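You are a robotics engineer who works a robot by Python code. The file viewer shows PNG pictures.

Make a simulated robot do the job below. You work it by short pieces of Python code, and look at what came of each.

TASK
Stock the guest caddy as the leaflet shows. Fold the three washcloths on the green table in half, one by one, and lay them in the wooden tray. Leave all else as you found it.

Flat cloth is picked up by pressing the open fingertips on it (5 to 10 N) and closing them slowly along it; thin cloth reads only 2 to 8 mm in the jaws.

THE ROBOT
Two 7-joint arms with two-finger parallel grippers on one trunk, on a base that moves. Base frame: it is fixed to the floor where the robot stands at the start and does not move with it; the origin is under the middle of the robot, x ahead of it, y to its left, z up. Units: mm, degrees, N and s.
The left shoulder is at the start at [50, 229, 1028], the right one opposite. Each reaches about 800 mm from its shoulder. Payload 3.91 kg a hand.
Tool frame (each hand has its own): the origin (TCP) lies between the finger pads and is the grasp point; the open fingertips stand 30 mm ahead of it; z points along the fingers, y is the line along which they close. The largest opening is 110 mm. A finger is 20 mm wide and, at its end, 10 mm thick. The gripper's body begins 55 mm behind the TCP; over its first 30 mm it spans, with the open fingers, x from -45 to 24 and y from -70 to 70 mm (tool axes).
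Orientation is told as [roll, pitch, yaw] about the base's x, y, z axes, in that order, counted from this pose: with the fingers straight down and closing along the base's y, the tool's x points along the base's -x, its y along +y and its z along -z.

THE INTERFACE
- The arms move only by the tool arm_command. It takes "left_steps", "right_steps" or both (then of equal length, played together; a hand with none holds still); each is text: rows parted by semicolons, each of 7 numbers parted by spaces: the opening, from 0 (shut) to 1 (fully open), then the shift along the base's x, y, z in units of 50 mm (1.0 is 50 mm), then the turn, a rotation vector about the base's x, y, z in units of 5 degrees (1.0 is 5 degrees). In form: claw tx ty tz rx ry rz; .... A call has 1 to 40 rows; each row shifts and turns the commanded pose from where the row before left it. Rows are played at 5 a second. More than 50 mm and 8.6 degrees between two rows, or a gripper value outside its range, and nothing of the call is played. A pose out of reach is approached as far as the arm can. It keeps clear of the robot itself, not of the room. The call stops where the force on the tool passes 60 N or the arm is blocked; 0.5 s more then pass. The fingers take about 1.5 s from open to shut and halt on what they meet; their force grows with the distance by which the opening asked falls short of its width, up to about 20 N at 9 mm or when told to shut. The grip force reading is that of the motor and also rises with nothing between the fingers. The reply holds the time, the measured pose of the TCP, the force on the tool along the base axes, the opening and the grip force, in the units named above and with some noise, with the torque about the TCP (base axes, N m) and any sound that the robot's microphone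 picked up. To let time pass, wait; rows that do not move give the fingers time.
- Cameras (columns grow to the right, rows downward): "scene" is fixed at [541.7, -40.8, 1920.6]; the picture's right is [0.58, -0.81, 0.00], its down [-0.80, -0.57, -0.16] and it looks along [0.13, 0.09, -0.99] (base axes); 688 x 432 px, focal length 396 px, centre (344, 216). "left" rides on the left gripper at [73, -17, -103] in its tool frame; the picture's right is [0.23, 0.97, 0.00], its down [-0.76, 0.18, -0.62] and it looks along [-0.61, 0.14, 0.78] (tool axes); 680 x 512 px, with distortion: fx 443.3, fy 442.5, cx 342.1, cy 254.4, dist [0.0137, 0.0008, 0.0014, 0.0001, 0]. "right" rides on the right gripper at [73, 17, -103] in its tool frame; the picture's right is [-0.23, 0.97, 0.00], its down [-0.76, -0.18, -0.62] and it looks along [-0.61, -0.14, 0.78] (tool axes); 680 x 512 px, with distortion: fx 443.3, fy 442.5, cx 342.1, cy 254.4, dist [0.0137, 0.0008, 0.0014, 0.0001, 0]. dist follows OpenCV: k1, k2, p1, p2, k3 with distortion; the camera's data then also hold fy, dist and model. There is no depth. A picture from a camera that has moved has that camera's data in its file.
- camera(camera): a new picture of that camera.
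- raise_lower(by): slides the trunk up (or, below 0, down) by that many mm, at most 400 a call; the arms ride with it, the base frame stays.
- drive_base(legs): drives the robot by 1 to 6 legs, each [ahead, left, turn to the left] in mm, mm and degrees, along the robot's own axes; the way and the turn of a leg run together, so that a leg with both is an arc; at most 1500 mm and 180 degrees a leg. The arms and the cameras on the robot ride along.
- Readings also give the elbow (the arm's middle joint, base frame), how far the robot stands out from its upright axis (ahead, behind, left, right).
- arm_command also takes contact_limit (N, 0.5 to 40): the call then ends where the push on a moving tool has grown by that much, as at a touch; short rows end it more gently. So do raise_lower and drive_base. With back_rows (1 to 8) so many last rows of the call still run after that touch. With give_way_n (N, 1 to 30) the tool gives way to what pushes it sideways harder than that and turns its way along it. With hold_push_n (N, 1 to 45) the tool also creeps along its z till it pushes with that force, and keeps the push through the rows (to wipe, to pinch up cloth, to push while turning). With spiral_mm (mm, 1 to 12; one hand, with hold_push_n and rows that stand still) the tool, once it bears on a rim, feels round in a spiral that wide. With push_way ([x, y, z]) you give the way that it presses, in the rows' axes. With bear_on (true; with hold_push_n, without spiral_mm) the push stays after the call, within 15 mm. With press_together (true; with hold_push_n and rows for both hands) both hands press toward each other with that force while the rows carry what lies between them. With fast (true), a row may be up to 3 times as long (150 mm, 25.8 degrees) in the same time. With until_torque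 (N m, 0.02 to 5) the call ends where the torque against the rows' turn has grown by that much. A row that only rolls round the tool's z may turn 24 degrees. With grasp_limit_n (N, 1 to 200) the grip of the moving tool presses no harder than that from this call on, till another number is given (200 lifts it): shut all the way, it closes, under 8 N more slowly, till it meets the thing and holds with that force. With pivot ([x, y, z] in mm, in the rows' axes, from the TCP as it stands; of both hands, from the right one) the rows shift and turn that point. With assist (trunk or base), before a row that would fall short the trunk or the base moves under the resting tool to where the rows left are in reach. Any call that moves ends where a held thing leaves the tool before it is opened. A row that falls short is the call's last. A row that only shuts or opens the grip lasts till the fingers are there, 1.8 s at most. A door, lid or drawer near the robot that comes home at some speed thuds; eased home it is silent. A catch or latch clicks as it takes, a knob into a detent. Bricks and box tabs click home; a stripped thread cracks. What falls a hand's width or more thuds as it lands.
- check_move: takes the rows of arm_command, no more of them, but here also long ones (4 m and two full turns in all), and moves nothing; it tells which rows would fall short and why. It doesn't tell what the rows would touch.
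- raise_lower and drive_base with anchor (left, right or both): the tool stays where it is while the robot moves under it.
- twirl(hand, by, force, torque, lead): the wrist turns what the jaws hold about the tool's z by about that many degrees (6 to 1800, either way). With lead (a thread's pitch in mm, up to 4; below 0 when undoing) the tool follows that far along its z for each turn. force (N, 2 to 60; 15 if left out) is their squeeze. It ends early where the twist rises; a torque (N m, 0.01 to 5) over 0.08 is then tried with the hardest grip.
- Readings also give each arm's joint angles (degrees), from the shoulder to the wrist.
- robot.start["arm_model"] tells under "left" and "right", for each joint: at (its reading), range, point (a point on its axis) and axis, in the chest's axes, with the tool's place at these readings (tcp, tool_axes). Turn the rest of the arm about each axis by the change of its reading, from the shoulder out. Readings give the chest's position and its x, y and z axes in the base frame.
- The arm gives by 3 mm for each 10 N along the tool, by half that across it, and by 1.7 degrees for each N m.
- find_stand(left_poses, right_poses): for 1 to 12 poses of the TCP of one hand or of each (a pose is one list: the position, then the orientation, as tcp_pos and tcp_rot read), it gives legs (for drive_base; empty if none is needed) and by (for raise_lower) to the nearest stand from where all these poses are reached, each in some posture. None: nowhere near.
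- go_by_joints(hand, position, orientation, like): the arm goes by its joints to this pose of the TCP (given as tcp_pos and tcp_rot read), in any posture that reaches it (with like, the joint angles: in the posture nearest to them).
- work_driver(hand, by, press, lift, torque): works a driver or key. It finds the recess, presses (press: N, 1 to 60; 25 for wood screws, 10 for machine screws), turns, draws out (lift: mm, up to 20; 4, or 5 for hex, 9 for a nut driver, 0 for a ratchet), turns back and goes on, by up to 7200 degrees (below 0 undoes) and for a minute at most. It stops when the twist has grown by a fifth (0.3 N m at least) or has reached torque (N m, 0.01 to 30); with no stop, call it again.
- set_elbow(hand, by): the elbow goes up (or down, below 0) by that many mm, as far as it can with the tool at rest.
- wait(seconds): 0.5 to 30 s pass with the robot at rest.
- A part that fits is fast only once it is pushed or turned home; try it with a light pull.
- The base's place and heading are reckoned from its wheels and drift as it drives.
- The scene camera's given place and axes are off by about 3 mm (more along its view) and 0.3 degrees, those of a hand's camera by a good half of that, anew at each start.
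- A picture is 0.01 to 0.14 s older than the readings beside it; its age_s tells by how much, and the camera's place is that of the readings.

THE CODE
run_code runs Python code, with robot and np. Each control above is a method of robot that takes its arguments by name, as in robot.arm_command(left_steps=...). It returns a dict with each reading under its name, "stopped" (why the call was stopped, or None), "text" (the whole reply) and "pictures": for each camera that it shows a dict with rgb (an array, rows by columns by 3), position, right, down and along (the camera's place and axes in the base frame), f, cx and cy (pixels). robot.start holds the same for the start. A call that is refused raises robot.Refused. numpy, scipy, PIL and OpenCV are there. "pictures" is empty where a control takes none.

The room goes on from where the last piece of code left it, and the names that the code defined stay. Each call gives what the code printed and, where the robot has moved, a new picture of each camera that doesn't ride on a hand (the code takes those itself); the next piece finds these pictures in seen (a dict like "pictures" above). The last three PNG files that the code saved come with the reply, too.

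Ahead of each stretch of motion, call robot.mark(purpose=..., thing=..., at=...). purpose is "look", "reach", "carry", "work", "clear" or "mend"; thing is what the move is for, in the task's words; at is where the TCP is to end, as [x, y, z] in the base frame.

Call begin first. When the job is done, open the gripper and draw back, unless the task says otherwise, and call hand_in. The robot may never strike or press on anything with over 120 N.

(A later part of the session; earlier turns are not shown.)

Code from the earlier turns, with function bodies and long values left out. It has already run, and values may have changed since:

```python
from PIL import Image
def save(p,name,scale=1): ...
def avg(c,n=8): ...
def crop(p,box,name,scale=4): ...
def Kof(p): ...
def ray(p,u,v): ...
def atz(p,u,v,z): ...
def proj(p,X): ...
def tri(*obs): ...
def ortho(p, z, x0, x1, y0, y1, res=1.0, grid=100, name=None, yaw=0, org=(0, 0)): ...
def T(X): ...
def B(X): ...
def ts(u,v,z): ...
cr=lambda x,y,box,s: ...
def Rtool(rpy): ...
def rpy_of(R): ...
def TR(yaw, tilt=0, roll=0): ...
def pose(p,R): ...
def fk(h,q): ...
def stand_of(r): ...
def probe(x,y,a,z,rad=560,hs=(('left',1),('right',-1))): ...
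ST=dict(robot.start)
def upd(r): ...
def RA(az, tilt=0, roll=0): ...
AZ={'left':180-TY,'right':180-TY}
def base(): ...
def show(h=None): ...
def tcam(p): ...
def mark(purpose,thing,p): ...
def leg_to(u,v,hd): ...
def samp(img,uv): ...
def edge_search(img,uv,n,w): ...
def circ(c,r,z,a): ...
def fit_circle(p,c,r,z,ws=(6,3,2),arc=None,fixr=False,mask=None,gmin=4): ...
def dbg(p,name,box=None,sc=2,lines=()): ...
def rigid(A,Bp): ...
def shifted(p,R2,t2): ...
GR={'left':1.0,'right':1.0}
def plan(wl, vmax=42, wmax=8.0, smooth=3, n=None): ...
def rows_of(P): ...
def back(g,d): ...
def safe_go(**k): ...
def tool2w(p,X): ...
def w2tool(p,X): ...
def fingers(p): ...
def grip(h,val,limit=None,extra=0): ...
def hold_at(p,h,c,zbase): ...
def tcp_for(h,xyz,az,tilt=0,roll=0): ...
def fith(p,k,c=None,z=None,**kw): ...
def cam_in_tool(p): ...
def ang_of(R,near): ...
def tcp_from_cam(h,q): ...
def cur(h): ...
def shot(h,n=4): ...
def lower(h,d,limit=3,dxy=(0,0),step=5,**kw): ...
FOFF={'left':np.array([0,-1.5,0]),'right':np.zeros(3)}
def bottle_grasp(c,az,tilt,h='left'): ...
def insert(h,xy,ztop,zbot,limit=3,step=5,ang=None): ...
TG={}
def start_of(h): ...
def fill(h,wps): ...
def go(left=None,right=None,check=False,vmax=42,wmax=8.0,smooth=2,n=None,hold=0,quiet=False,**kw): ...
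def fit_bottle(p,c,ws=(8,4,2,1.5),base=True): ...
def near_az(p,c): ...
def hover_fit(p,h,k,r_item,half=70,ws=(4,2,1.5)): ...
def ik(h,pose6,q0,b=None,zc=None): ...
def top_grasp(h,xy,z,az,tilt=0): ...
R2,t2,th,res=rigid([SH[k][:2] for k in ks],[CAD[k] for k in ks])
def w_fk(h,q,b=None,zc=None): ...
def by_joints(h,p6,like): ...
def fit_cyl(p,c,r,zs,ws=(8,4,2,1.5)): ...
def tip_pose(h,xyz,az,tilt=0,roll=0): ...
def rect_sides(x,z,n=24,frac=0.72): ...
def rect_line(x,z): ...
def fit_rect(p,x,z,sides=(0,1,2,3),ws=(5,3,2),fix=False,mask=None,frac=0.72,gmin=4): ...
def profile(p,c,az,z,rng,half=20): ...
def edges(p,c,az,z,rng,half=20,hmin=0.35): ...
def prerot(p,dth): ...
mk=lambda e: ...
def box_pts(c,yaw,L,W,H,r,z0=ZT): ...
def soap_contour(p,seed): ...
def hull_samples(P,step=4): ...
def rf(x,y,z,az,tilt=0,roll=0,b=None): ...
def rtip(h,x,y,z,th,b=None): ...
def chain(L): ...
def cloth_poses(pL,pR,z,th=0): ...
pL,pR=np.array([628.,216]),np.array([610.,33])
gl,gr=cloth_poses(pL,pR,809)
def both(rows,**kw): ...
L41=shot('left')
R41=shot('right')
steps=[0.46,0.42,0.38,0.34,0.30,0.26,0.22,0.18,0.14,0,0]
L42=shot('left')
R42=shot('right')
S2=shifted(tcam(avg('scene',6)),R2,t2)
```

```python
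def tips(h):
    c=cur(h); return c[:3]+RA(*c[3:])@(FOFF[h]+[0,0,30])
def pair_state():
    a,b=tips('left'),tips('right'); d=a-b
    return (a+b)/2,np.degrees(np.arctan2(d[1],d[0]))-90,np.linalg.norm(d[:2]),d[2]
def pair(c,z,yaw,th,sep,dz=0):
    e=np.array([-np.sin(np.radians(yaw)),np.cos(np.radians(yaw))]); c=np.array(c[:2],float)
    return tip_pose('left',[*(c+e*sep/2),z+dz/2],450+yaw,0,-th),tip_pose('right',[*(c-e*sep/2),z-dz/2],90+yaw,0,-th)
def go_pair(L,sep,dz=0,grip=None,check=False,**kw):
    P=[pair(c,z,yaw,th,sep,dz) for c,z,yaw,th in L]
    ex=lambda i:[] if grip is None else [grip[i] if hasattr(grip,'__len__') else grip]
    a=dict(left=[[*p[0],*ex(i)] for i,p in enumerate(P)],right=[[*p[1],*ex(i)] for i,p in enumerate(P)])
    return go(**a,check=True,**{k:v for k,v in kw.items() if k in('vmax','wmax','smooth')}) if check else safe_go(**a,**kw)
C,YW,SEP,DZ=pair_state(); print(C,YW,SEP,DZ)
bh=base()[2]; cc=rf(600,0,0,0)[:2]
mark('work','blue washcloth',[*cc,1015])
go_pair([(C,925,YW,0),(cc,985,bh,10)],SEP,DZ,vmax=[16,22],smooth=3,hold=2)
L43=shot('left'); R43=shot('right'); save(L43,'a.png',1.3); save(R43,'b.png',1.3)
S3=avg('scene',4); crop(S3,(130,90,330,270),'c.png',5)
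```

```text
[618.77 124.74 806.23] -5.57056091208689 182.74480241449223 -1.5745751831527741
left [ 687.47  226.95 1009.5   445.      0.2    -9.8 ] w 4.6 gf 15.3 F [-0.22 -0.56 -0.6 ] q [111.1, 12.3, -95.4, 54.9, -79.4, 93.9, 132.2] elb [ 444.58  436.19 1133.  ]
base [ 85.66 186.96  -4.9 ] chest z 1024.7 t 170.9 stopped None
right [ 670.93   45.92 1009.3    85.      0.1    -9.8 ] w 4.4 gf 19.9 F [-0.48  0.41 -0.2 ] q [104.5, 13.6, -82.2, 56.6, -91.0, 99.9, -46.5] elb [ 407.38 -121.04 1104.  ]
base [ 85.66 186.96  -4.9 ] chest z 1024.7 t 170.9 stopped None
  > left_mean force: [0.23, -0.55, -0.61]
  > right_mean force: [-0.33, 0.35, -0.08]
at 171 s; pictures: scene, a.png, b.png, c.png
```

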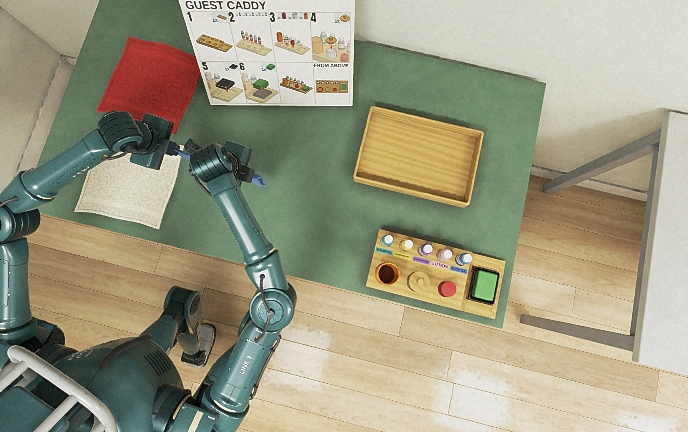

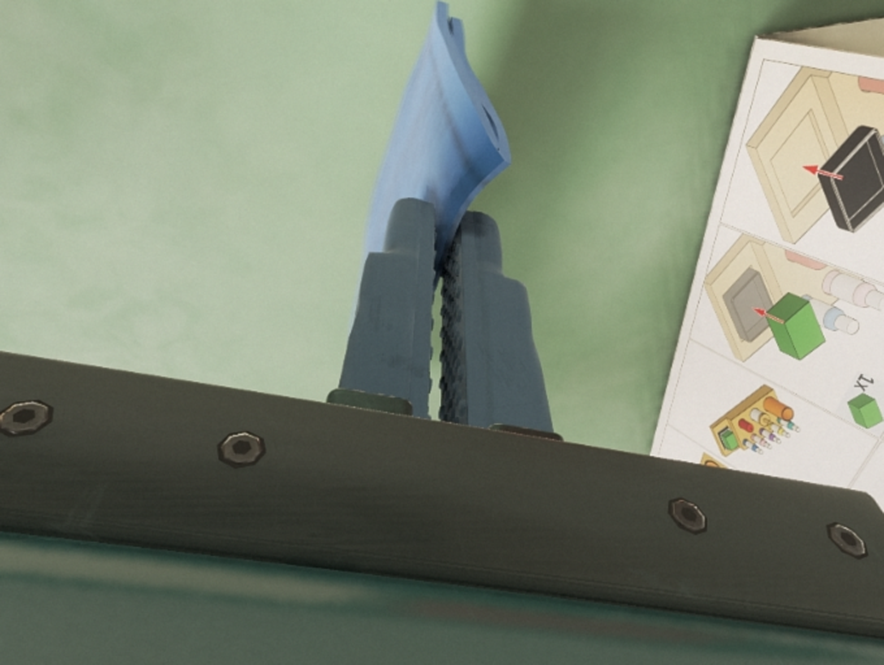

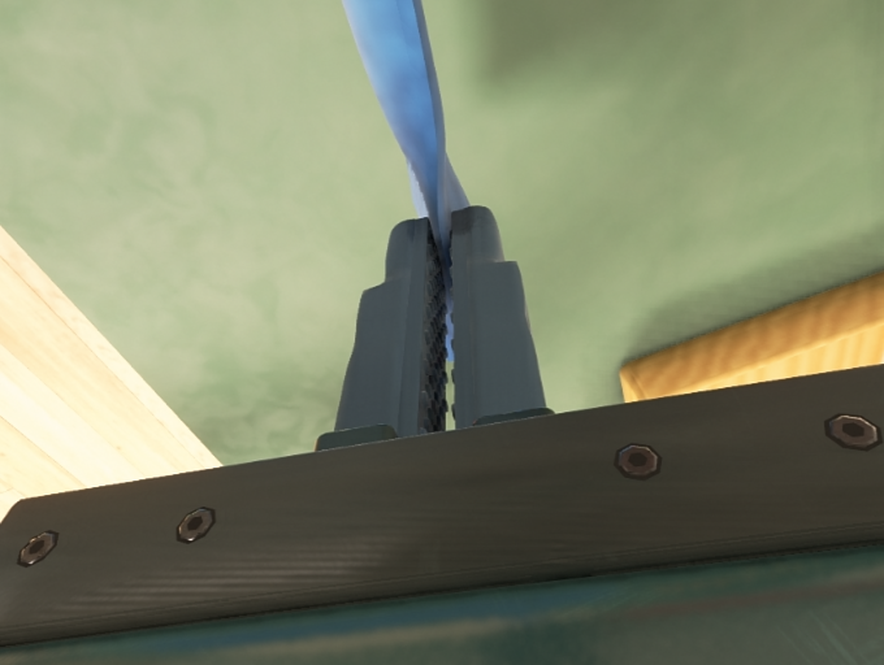

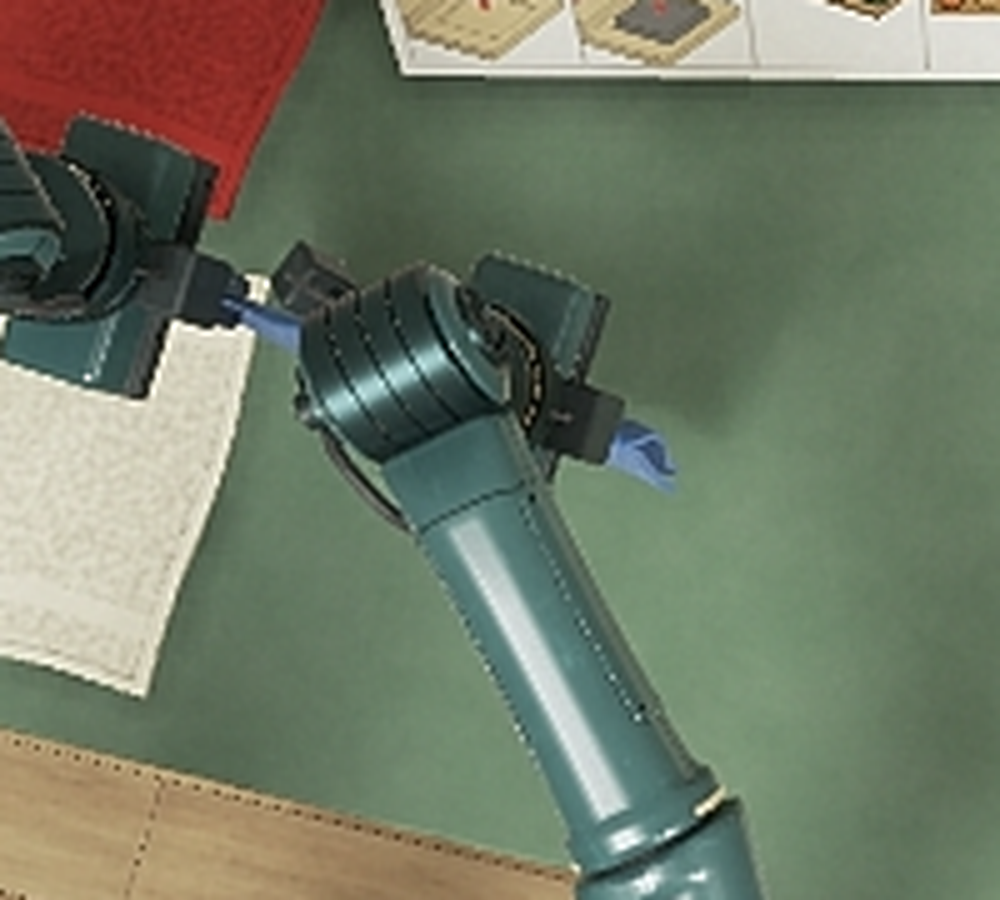

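```python
def drive(u,v,hd):
    leg=leg_to(u,v,hd); h0=base()[2]
    r=upd(robot.drive_base(legs=[leg]))
    for h in AZ: AZ[h]+=base()[2]-h0
    TG.clear(); show(); 
    for l in r['text'].split('\n'):
        if (':' not in l or l.split(':')[0] not in robot.start) and 'joints allow' not in l: print('  >',l)
    return r
mark('carry','blue washcloth',[845,-369,845])
drive(238,-366,-0.7)
L44=shot('left'); R44=shot('right'); save(L44,'a.png',1.3); save(R44,'b.png',1.3)
Image.fromarray(np.hstack([ortho(p,845,720,1030,-580,-160,0.5,50) for p in(L44,R44)])).save('c.png')
print(pair_state())
```

```text
left [ 835.56 -295.72 1009.4   448.9     0.2    -9.8 ] w 4.6 gf 15.7 F [-0.2  -0.78 -0.5 ] q [111.0, 12.4, -95.4, 55.1, -79.4, 93.9, 132.2] elb [ 579.56 -104.72 1132.9 ]
right [ 831.39 -478.15 1009.6    88.9     0.1    -9.8 ] w 4.4 gf 20.1 F [-0.09  0.58 -0.1 ] q [104.5, 13.7, -82.2, 56.8, -91.0, 99.9, -46.3] elb [ 579.87 -664.03 1103.9 ]
base [ 238.07 -377.94   -1.  ] chest z 1024.8 t 177.0 stopped None
(array([ 837.95, -387.31,  979.77]), np.float64(-0.8784086183881072), np.float64(182.678820552842), np.float64(-0.5891949530470129))
at 177 s; pictures: scene, a.png, b.png, c.png
```

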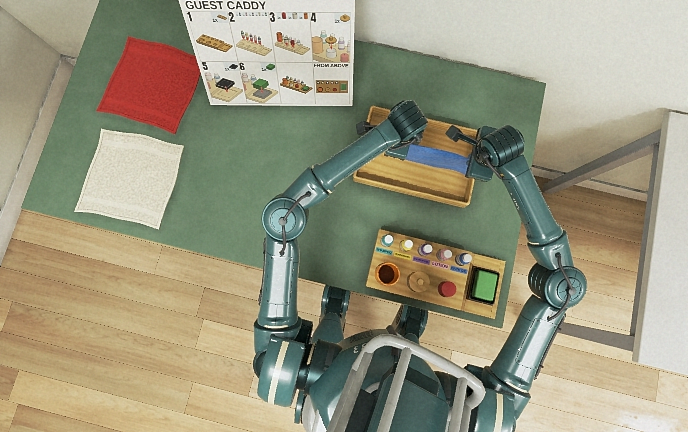

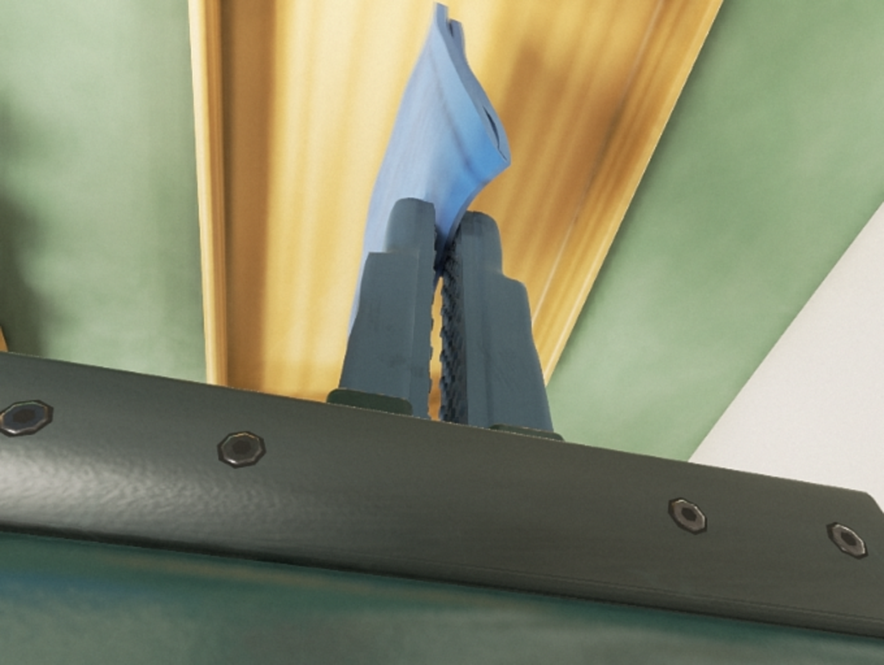

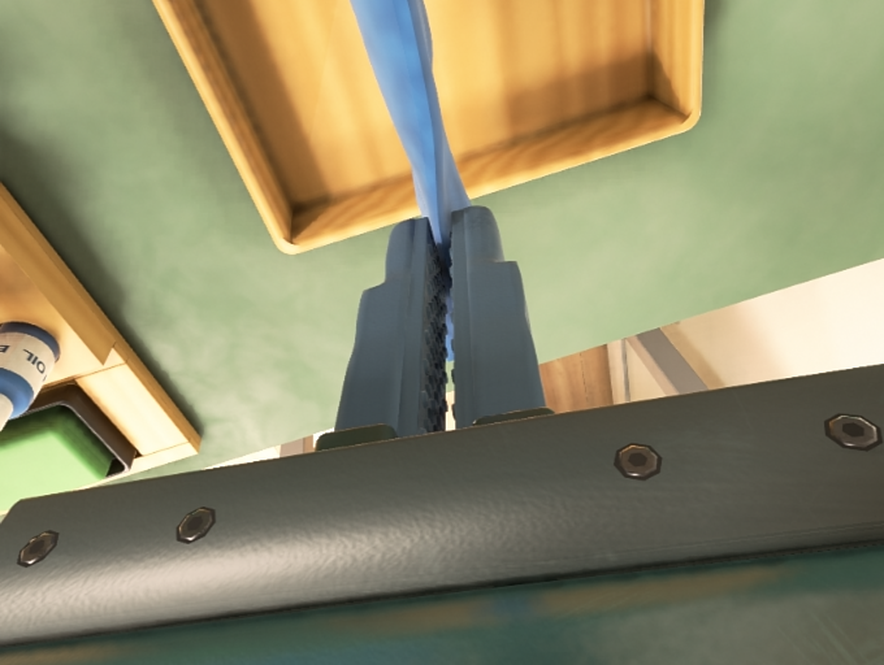

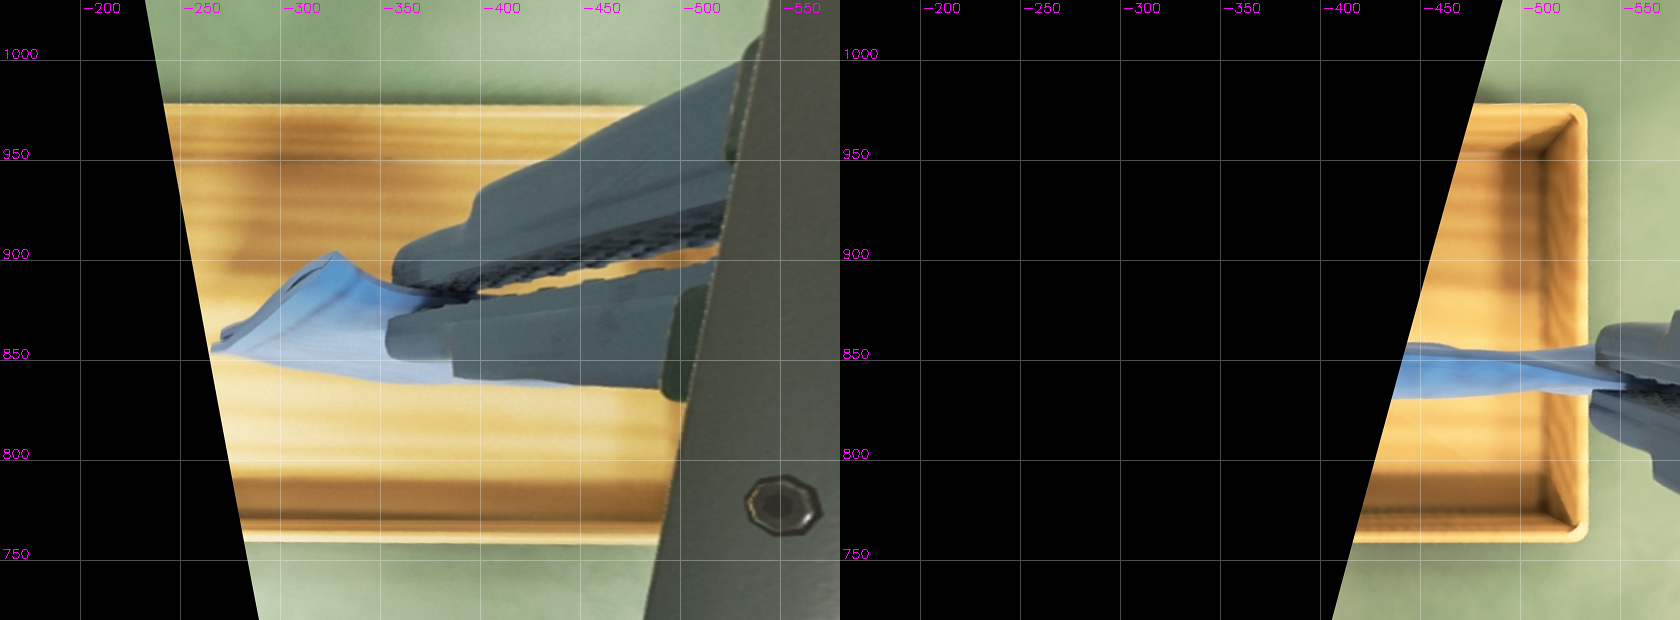

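```python
TV=-368.; TYAW=-0.3
L=[((956,TV),968,TYAW,28),((950,TV),932,TYAW,32),((934,TV),911,TYAW,34),((886,TV),873,TYAW,35),((850,TV),835,TYAW,35),((838,TV),822,TYAW,35)]
go_pair(L,SEP,DZ,check=True,vmax=[24,14,12,14,14,9],wmax=5)
mark('carry','blue washcloth',[821,TV,846])
go_pair(L,SEP,DZ,vmax=[24,14,12,14,14,9],wmax=5,hold=1)
print(pair_state())
L45=shot('left'); R45=shot('right'); save(L45,'a.png',1.3); save(R45,'b.png',1.3)
S3=avg('scene',4); crop(S3,(335,85,515,225),'c.png',6)
```

```text
22 rows every row is in reach
left [ 822.22 -276.82  846.4   449.7     0.1   -34.9 ] w 4.6 gf 14.7 F [-0.15 -0.91 -0.7 ] q [101.8, 28.2, -109.9, 95.1, -115.9, 63.3, 167.2] elb [ 570.77  -21.4  1076.1 ]
base [ 238.13 -378.07   -1.  ] chest z 1025.2 t 182.2 stopped None
right [ 820.38 -459.09  847.1    89.5    -0.2   -34.9 ] w 4.4 gf 19.8 F [-0.06  0.13  0.7 ] q [91.3, 25.1, -96.3, 92.2, -122.5, 72.3, -16.2] elb [ 572.74 -722.25 1030.1 ]
base [ 238.13 -378.07   -1.  ] chest z 1025.2 t 182.2 stopped None
(array([ 837.99, -368.59,  821.82]), np.float64(-0.10301279189457091), np.float64(183.45896304274325), np.float64(-1.7687530364319173))
at 182 s; pictures: scene, a.png, b.png, c.png
```

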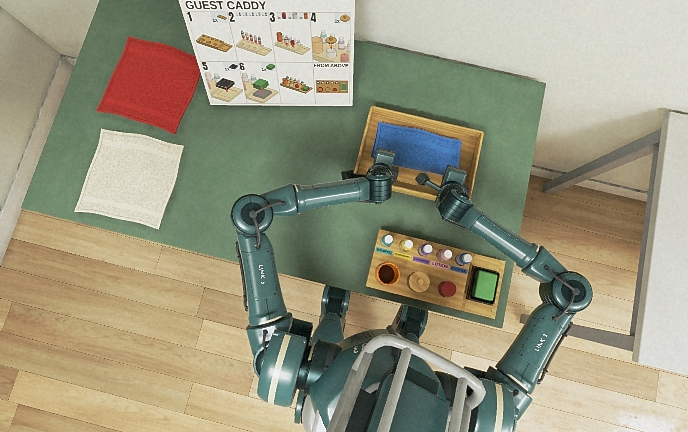

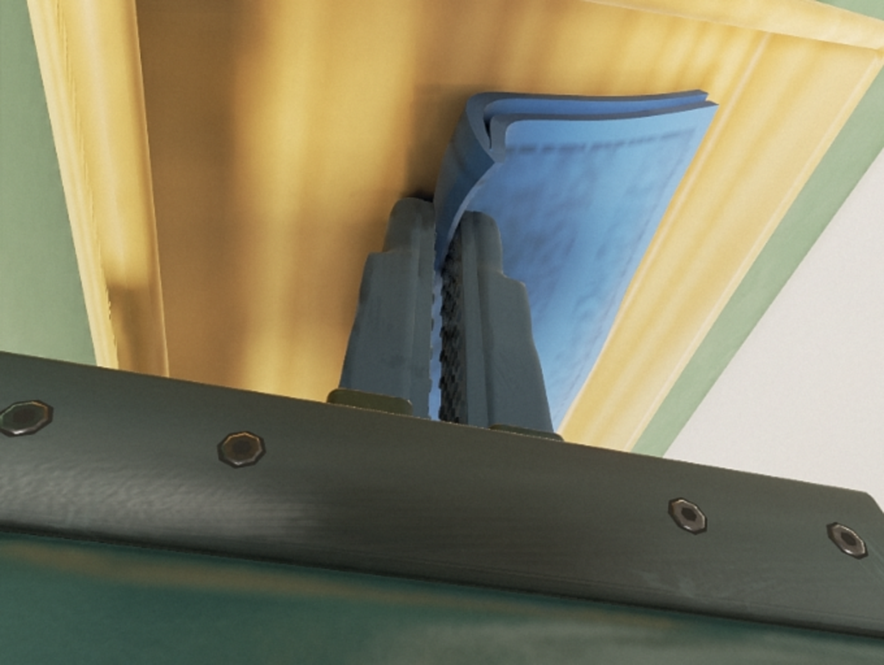

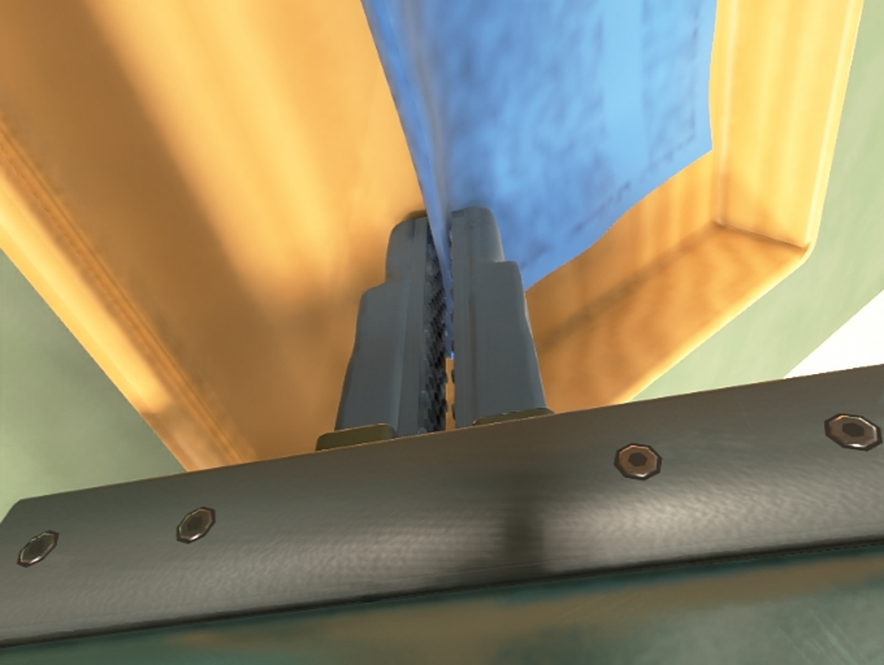

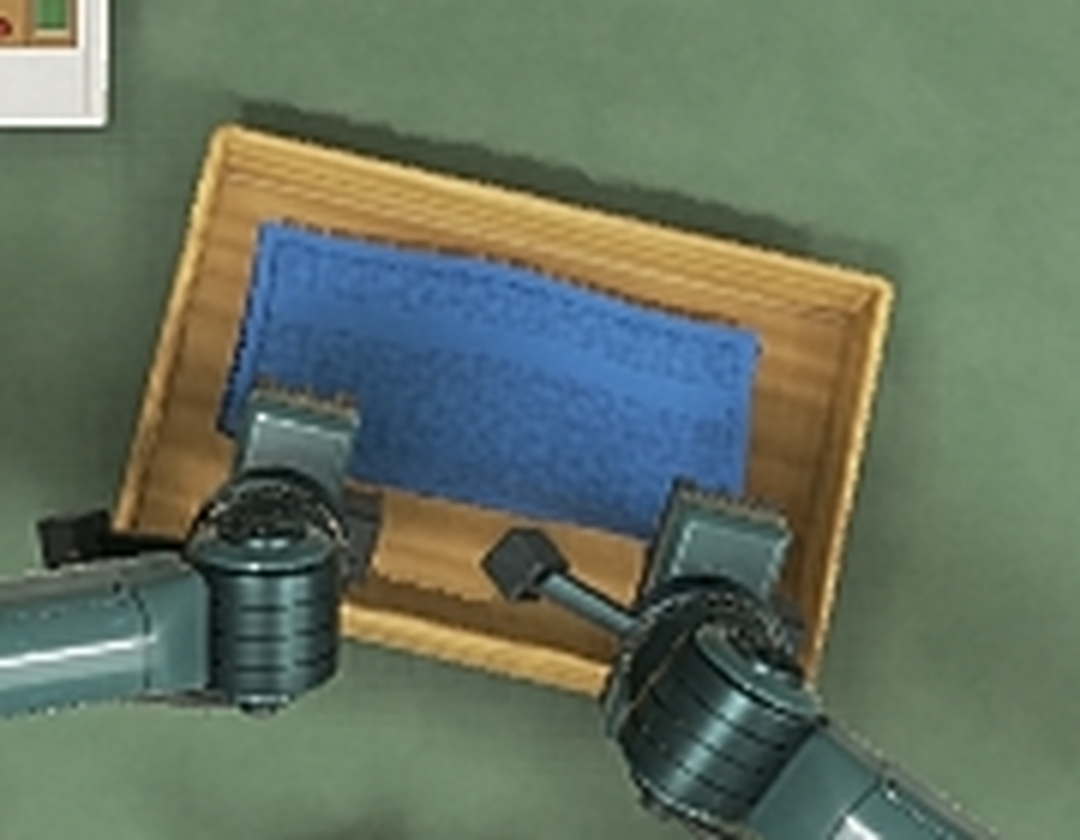

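```python
def atv(p,u,v,V):
    o,d=ray(p,u,v); return o+d*(V-o[1])/d[1]
for n,(x,y) in dict(cornerB=(706,93),cornerT=(718,103),mid=(600,97),bendO=(472,97),bendI=(505,125),apex=(503,163)).items():
    print(n,atv(L45,x/1.3,y/1.3,-241),atz(L45,x/1.3,y/1.3,812))
print(tips('left'),L45['position'])
crop(L45,(280,40,580,240),'a.png',4)
```

```text
cornerB [ 941.87 -241.    814.09] [ 945.64 -241.73  812.  ]
cornerT [ 936.06 -241.    822.66] [ 956.28 -245.02  812.  ]
mid [ 882.67 -241.    819.24] [ 892.13 -243.64  812.  ]
bendO [ 837.35 -241.    820.67] [ 844.94 -244.2   812.  ]
bendI [ 834.74 -241.    835.72] [ 858.43 -251.3   812.  ]
apex [ 821.1  -241.    851.57] [ 861.87 -262.11  812.  ]
[ 837.56 -276.57  821.07] [ 749.47 -203.91  921.1 ]
at 182 s; pictures: a.png
```

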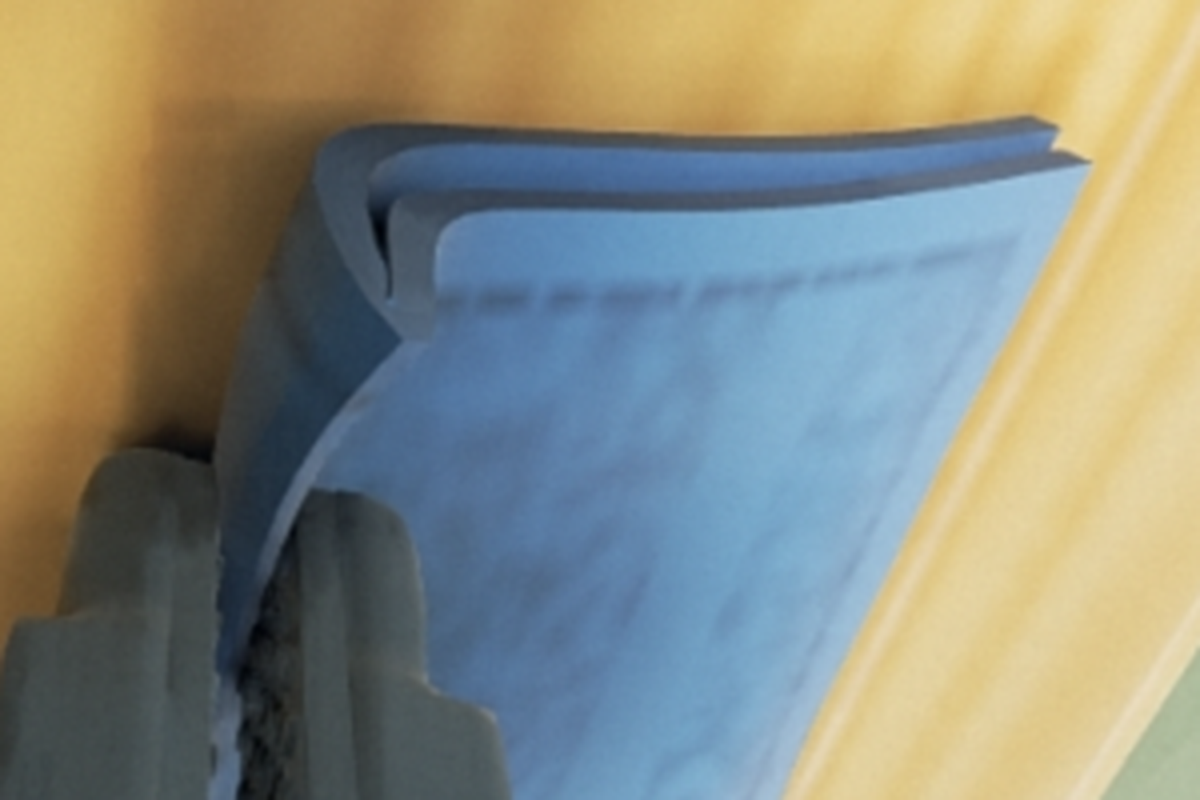

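```python
mark('clear','blue washcloth',[790,TV,955])
both([0.16])
bh=base()[2]; cc=rf(550,0,0,0)[:2]
L=[((818,TV),833,TYAW,35),((806,TV),872,TYAW,24),(cc,925,bh,0)]
go_pair(L,SEP,DZ,grip=[0.16,0.3,0.5],check=True,vmax=[10,22,30],wmax=6)
go_pair(L,SEP,DZ,grip=[0.16,0.3,0.5],vmax=[10,22,30],wmax=6,hold=1)
L46=shot('left'); R46=shot('right'); save(L46,'a.png',1.3); save(R46,'b.png',1.3)
S3=avg('scene',4); crop(S3,(335,85,515,225),'c.png',6)
```

```text
left [ 822.95 -276.35  846.5   449.7     0.1   -34.8 ] w 17.6 gf 0.1 F [-0.5  -0.45 -0.7 ] q [101.8, 28.2, -109.9, 94.9, -115.8, 63.2, 167.0] elb [ 570.77  -21.4  1076.1 ]
right [ 820.26 -459.37  847.     89.4    -0.2   -34.9 ] w 17.4 gf 0.0 F [-0.07 -0.19  0.4 ] q [91.3, 25.1, -96.3, 92.2, -122.5, 72.3, -16.2] elb [ 572.74 -722.25 1030.1 ]
base [ 238.13 -378.07   -1.  ] chest z 1025.2 t 182.7 stopped None
  > left_mean force: [-0.13, -0.61, -0.64]
  > right_mean force: [-0.06, -0.14, 0.47]
11 rows every row is in reach
left [ 790.84 -296.04  954.5   449.     -0.     -0.1 ] w 53.3 gf 0.1 F [ 0.   0.  -0.4] q [108.1, 16.7, -98.6, 65.9, -73.0, 94.2, 138.3] elb [ 581.12  -81.97 1116.  ]
base [ 238.13 -378.07   -1.  ] chest z 1024.9 t 185.4 stopped None
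right [ 786.1  -478.02  955.9    88.9     0.3     0.  ] w 53.8 gf 0.0 F [-0.45 -0.04 -0.1 ] q [100.6, 18.4, -85.1, 67.4, -83.6, 101.1, -39.6] elb [ 579.66 -688.51 1082.  ]
base [ 238.13 -378.07   -1.  ] chest z 1024.9 t 185.4 stopped None
at 185 s; pictures: scene, a.png, b.png, c.png
```

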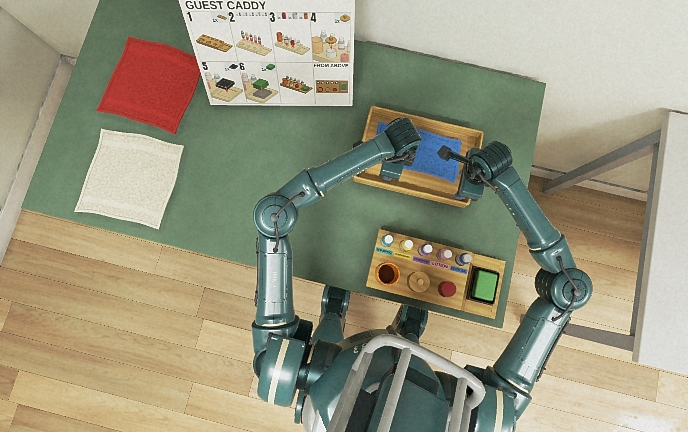

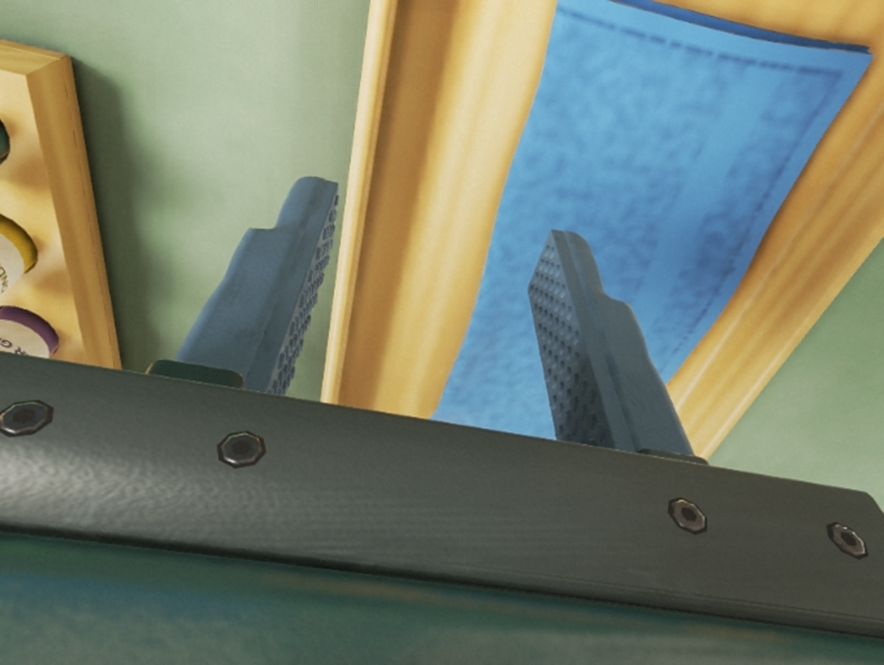

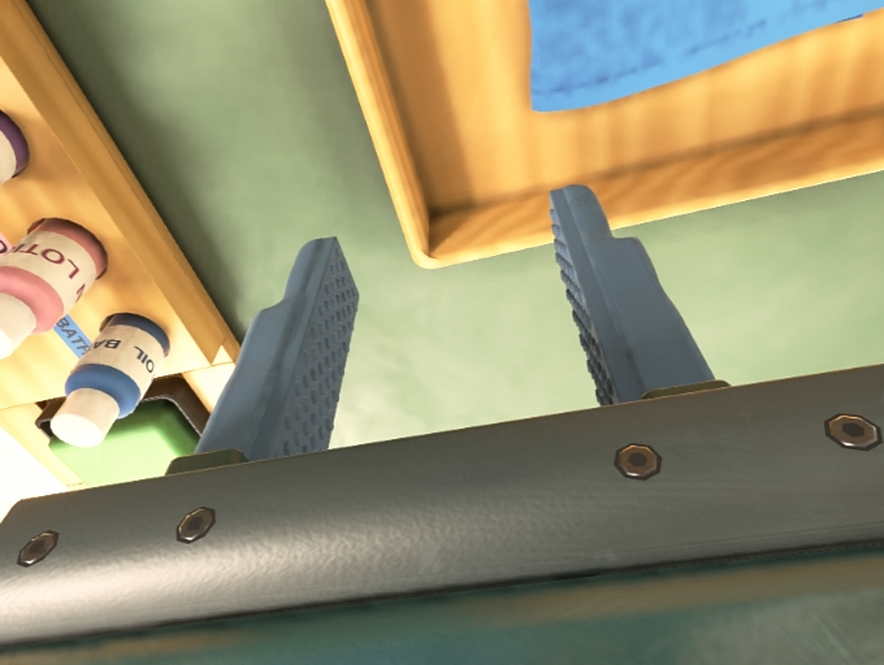

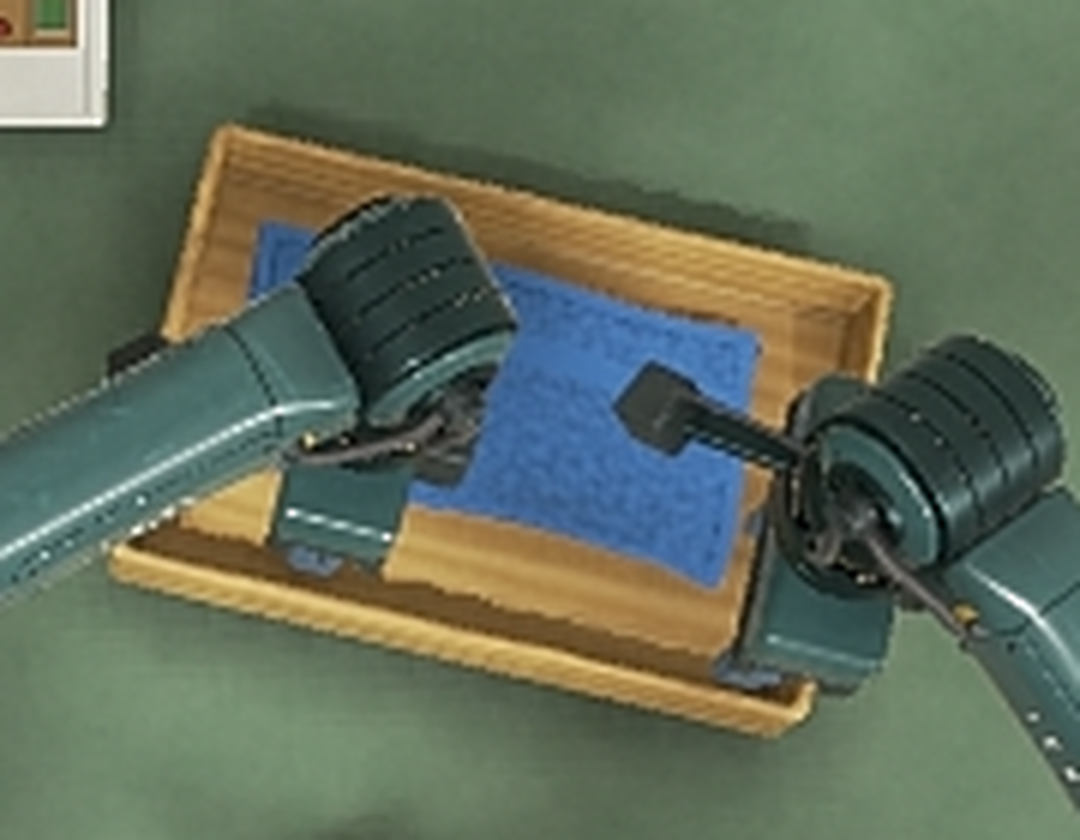

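```python
mark('reach','white washcloth',[625,420,834])
drive(75,408,0.9)
L47=shot('left'); R47=shot('right')
Image.fromarray(np.hstack([ortho(p,804,460,800,250,610,0.5,50) for p in(L47,R47)])).save('c.png')
S4=shifted(tcam(avg('scene',8)),R2,t2); ortho(S4,815,720,1040,-580,-160,0.4,50,'b.png')
```

```text
left [624.62 509.28 954.   449.5   -0.    -0.1 ] w 53.3 gf 0.1 F [-0.17 -0.15 -0.3 ] q [108.1, 16.7, -98.5, 65.9, -73.0, 94.2, 138.3] elb [ 412.65  722.31 1116.  ]
right [621.16 327.01 955.7   89.4    0.3   -0.1 ] w 53.8 gf 0.2 F [-0.3 -0.2  0. ] q [100.5, 18.5, -85.1, 67.5, -83.7, 101.1, -39.6] elb [ 416.46  114.64 1081.9 ]
base [ 72.86 424.5   -0.1 ] chest z 1025.0 t 192.8 stopped None
at 193 s; pictures: scene, c.png, b.png
```

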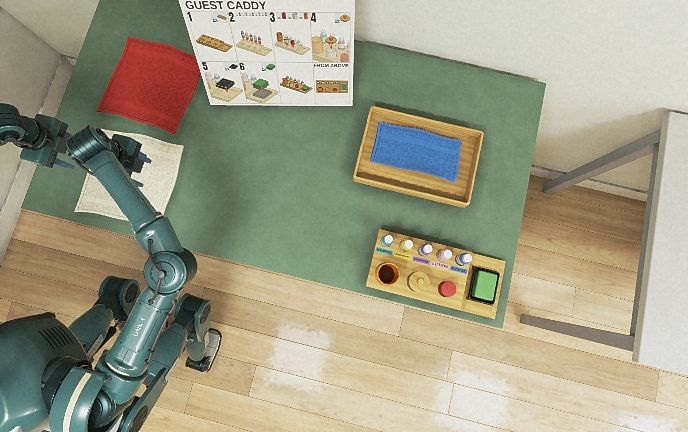

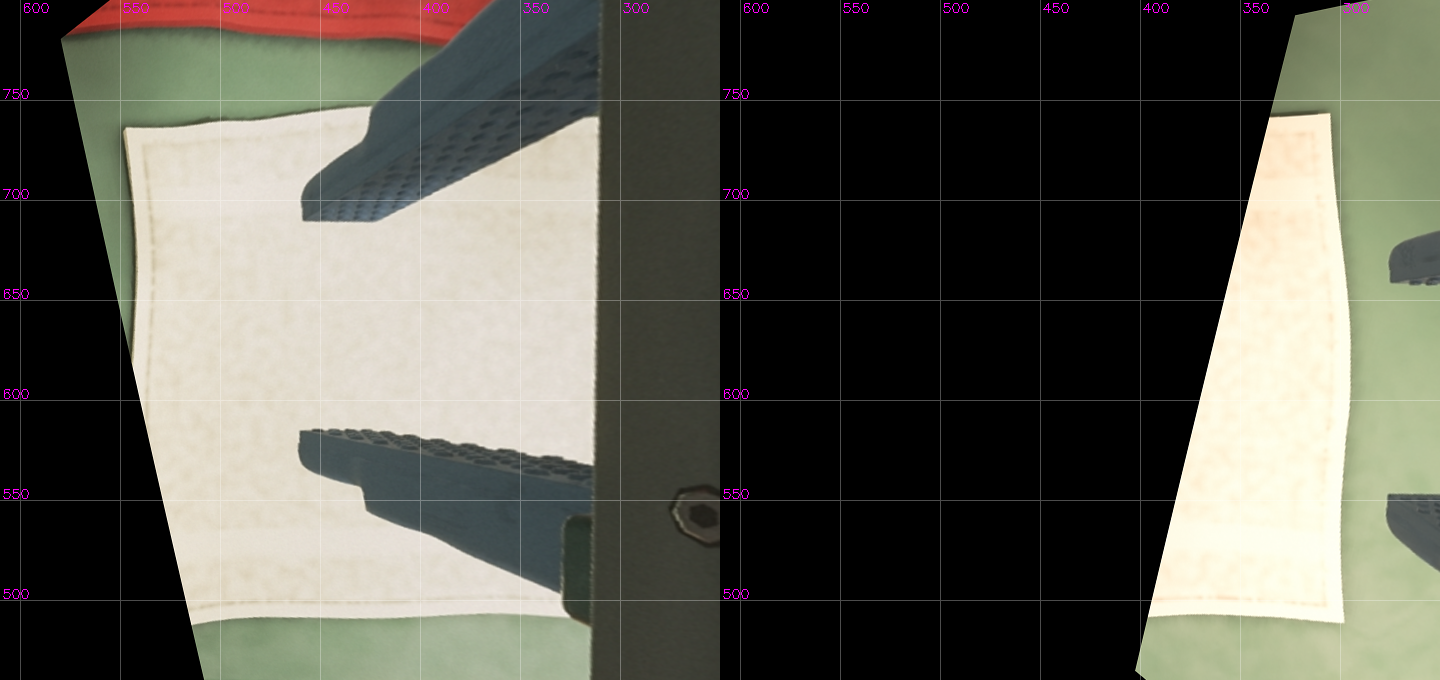

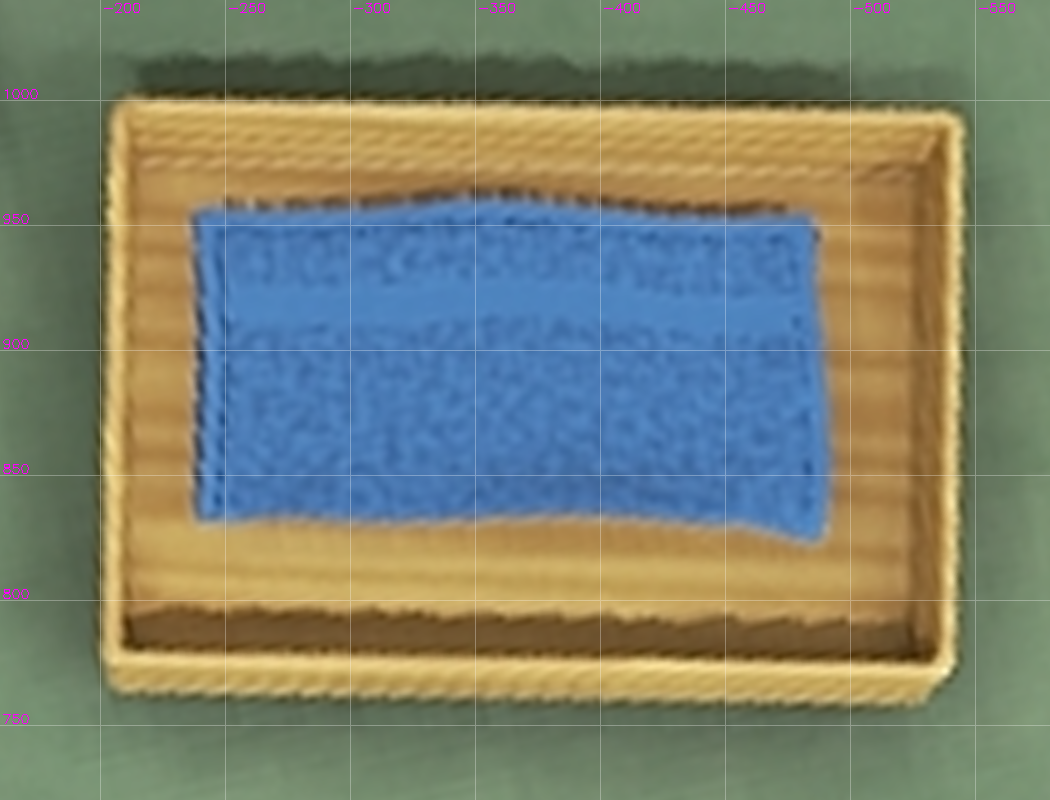

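```python
def pinch(name,pL,pR):
    gl,gr=cloth_poses(pL,pR,809.5)
    mark('reach',name,(gl+gr)/2)
    safe_go(left=[[*back(gl,30),0.5],[*gl,0.5]],right=[[*back(gr,30),0.5],[*gr,0.5]],vmax=[32,18])
    mark('work',name,(gl+gr)/2)
    both([0.5]*5,hold_push_n=7,grasp_limit_n=200)
    assert min(ST['left_ft_force'][2],ST['right_ft_force'][2])>5
    both(steps,hold_push_n=7)
pinch('white washcloth',np.array([613.3,512]),np.array([616.8,328]))
L48=shot('left'); R48=shot('right'); save(L48,'a.png',1.1); save(R48,'b.png',1.1)
Image.fromarray(np.hstack([ortho(p,804,460,800,250,610,0.6,50) for p in(L48,R48)])).save('c.png')
```

```text
left [614.48 512.47 838.9  451.    -0.     0.  ] w 53.3 gf 0.0 F [ 0.   0.  -0.3] q [98.5, 19.9, -103.1, 74.4, -79.5, 82.5, 144.1] elb [ 419.78  740.14 1065.  ]
base [ 72.8  424.63  -0.1 ] chest z 1025.0 t 194.5 stopped None
right [616.07 328.29 839.2   90.7    0.2    0.  ] w 53.8 gf 0.1 F [-0.52 -0.22  0.2 ] q [89.9, 21.1, -89.5, 73.9, -90.1, 90.2, -38.2] elb [ 418.    102.07 1025.  ]
base [ 72.8  424.63  -0.1 ] chest z 1025.0 t 194.5 stopped None
left [614.17 512.49 835.3  451.    -0.1   -0.2 ] w 53.3 gf 0.0 F [-0.24  0.2   7.3 ] q [98.1, 19.9, -103.2, 74.4, -79.9, 81.9, 144.2] elb [ 419.75  740.04 1062.  ]
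right [616.11 328.38 836.8   90.8    0.3   -0.2 ] w 53.8 gf 0.0 F [-0.02 -0.85  7.1 ] q [89.6, 21.0, -89.6, 73.7, -90.4, 89.8, -38.3] elb [ 417.72  102.18 1023.  ]
base [ 72.8  424.63  -0.1 ] chest z 1025.2 t 195.7 stopped None
  > left_mean force: [-0.04, 0.06, 3.88]
  > right_mean force: [0.08, -0.72, 4.53]
left [614.5  511.71 835.   451.2    0.1   -0.3 ] w 5.0 gf 13.6 F [-0.07 -0.19  6.2 ] q [98.0, 19.7, -103.2, 74.3, -80.0, 82.0, 144.4] elb [ 420.43  738.8  1061.8 ]
right [616.3  328.84 836.7   90.8    0.2   -0.2 ] w 5.0 gf 13.8 F [-0.3   0.33  7.  ] q [89.6, 20.9, -89.6, 73.6, -90.4, 89.9, -38.4] elb [ 417.72  102.18 1023.  ]
base [ 72.8  424.63  -0.1 ] chest z 1025.0 t 200.3 stopped None
  > left_mean force: [-0.45, 0.01, 6.97]
  > right_mean force: [-1.02, -0.43, 6.9]
at 200 s; pictures: scene, a.png, b.png, c.png
```

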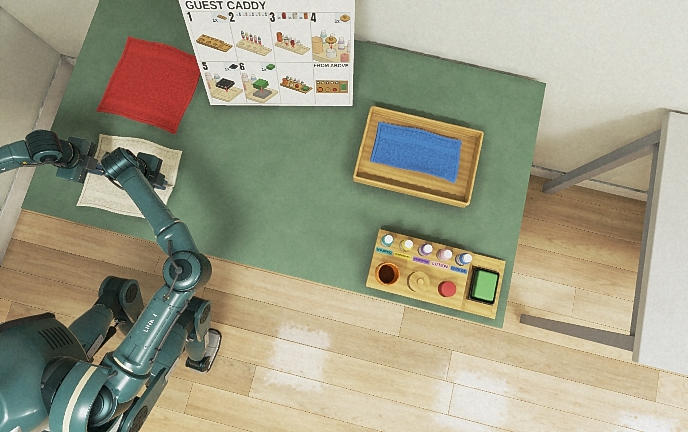

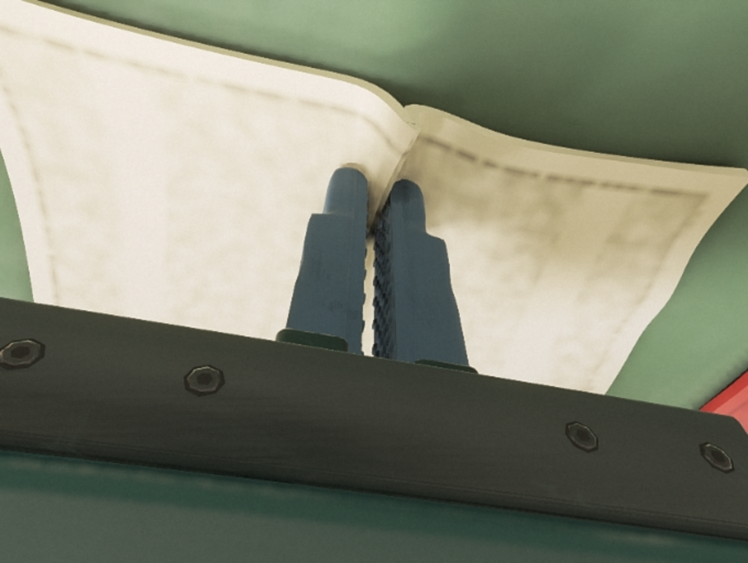

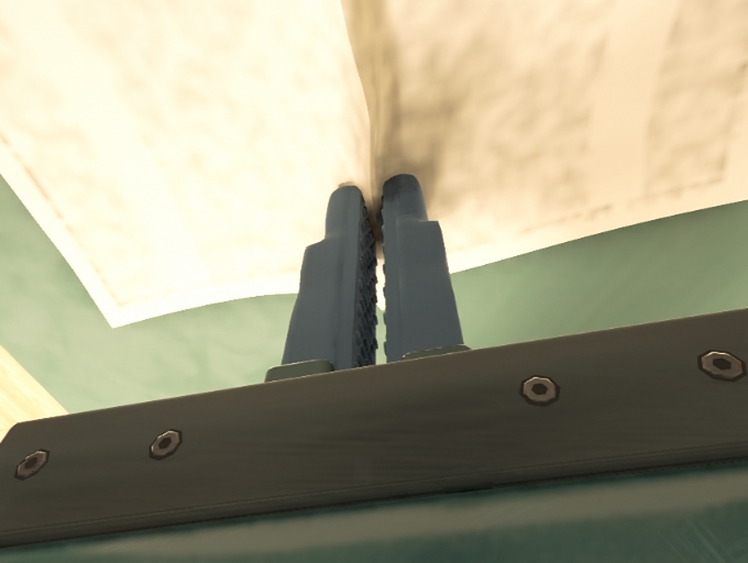

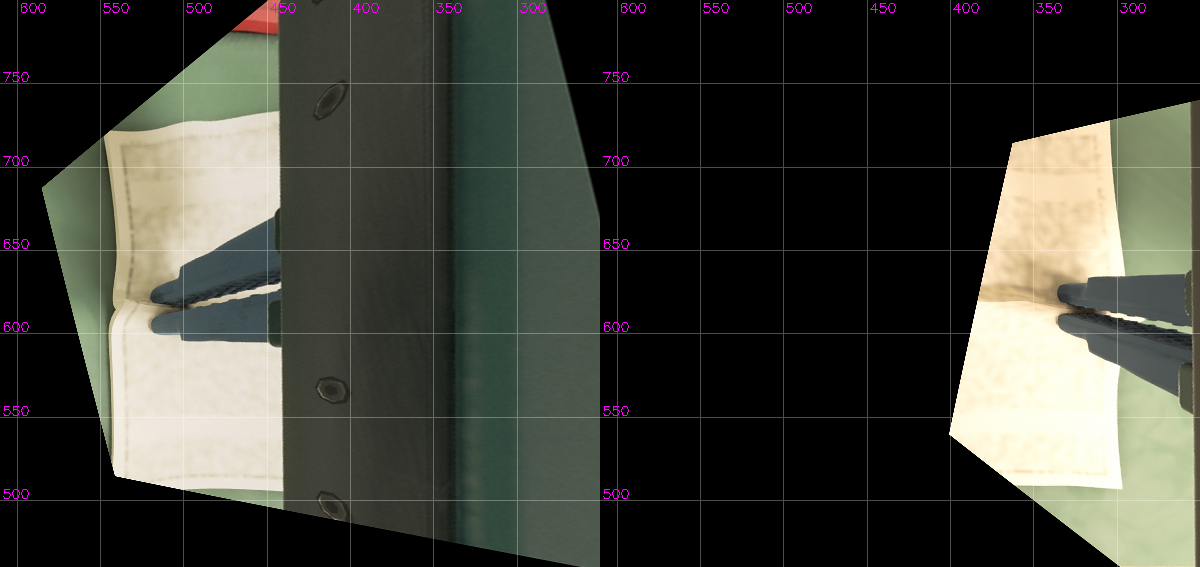

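```python
def lift_fold(name,x=600):
    global C,YW,SEP,DZ
    C,YW,SEP,DZ=pair_state(); print(C,YW,SEP,DZ)
    bh=base()[2]; cc=rf(x,0,0,0)[:2]
    mark('work',name,[*cc,1015])
    go_pair([(C,930,YW,0),(cc,992,bh,10)],SEP,DZ,vmax=[16,22],smooth=3,hold=2)
lift_fold('white washcloth')
L49=shot('left'); R49=shot('right'); save(L49,'a.png',1.1); save(R49,'b.png',1.1)
```

```text
[614.86 420.06 806.06] 1.0822290871495284 183.07302626381318 -1.4864951649492468
left [ 669.15  515.6  1017.2   450.1     0.1   -10.  ] w 4.8 gf 13.8 F [-0.3  -0.74 -0.7 ] q [112.4, 12.8, -96.8, 54.9, -77.9, 93.8, 132.2] elb [ 408.66  701.29 1139.9 ]
base [ 72.8  424.63  -0.1 ] chest z 1024.9 t 203.8 stopped None
right [ 667.14  332.63 1017.6    89.8    -0.1   -10.1 ] w 4.8 gf 13.5 F [-0.11  0.26 -0.4 ] q [106.4, 12.6, -84.2, 55.3, -89.0, 99.4, -47.0] elb [ 414.9   146.28 1113.  ]
base [ 72.8  424.63  -0.1 ] chest z 1024.9 t 203.8 stopped None
  > left_mean force: [0.19, -0.62, -0.55]
  > right_mean force: [-0.23, 0.33, -0.18]
at 205 s; pictures: scene, a.png, b.png
```

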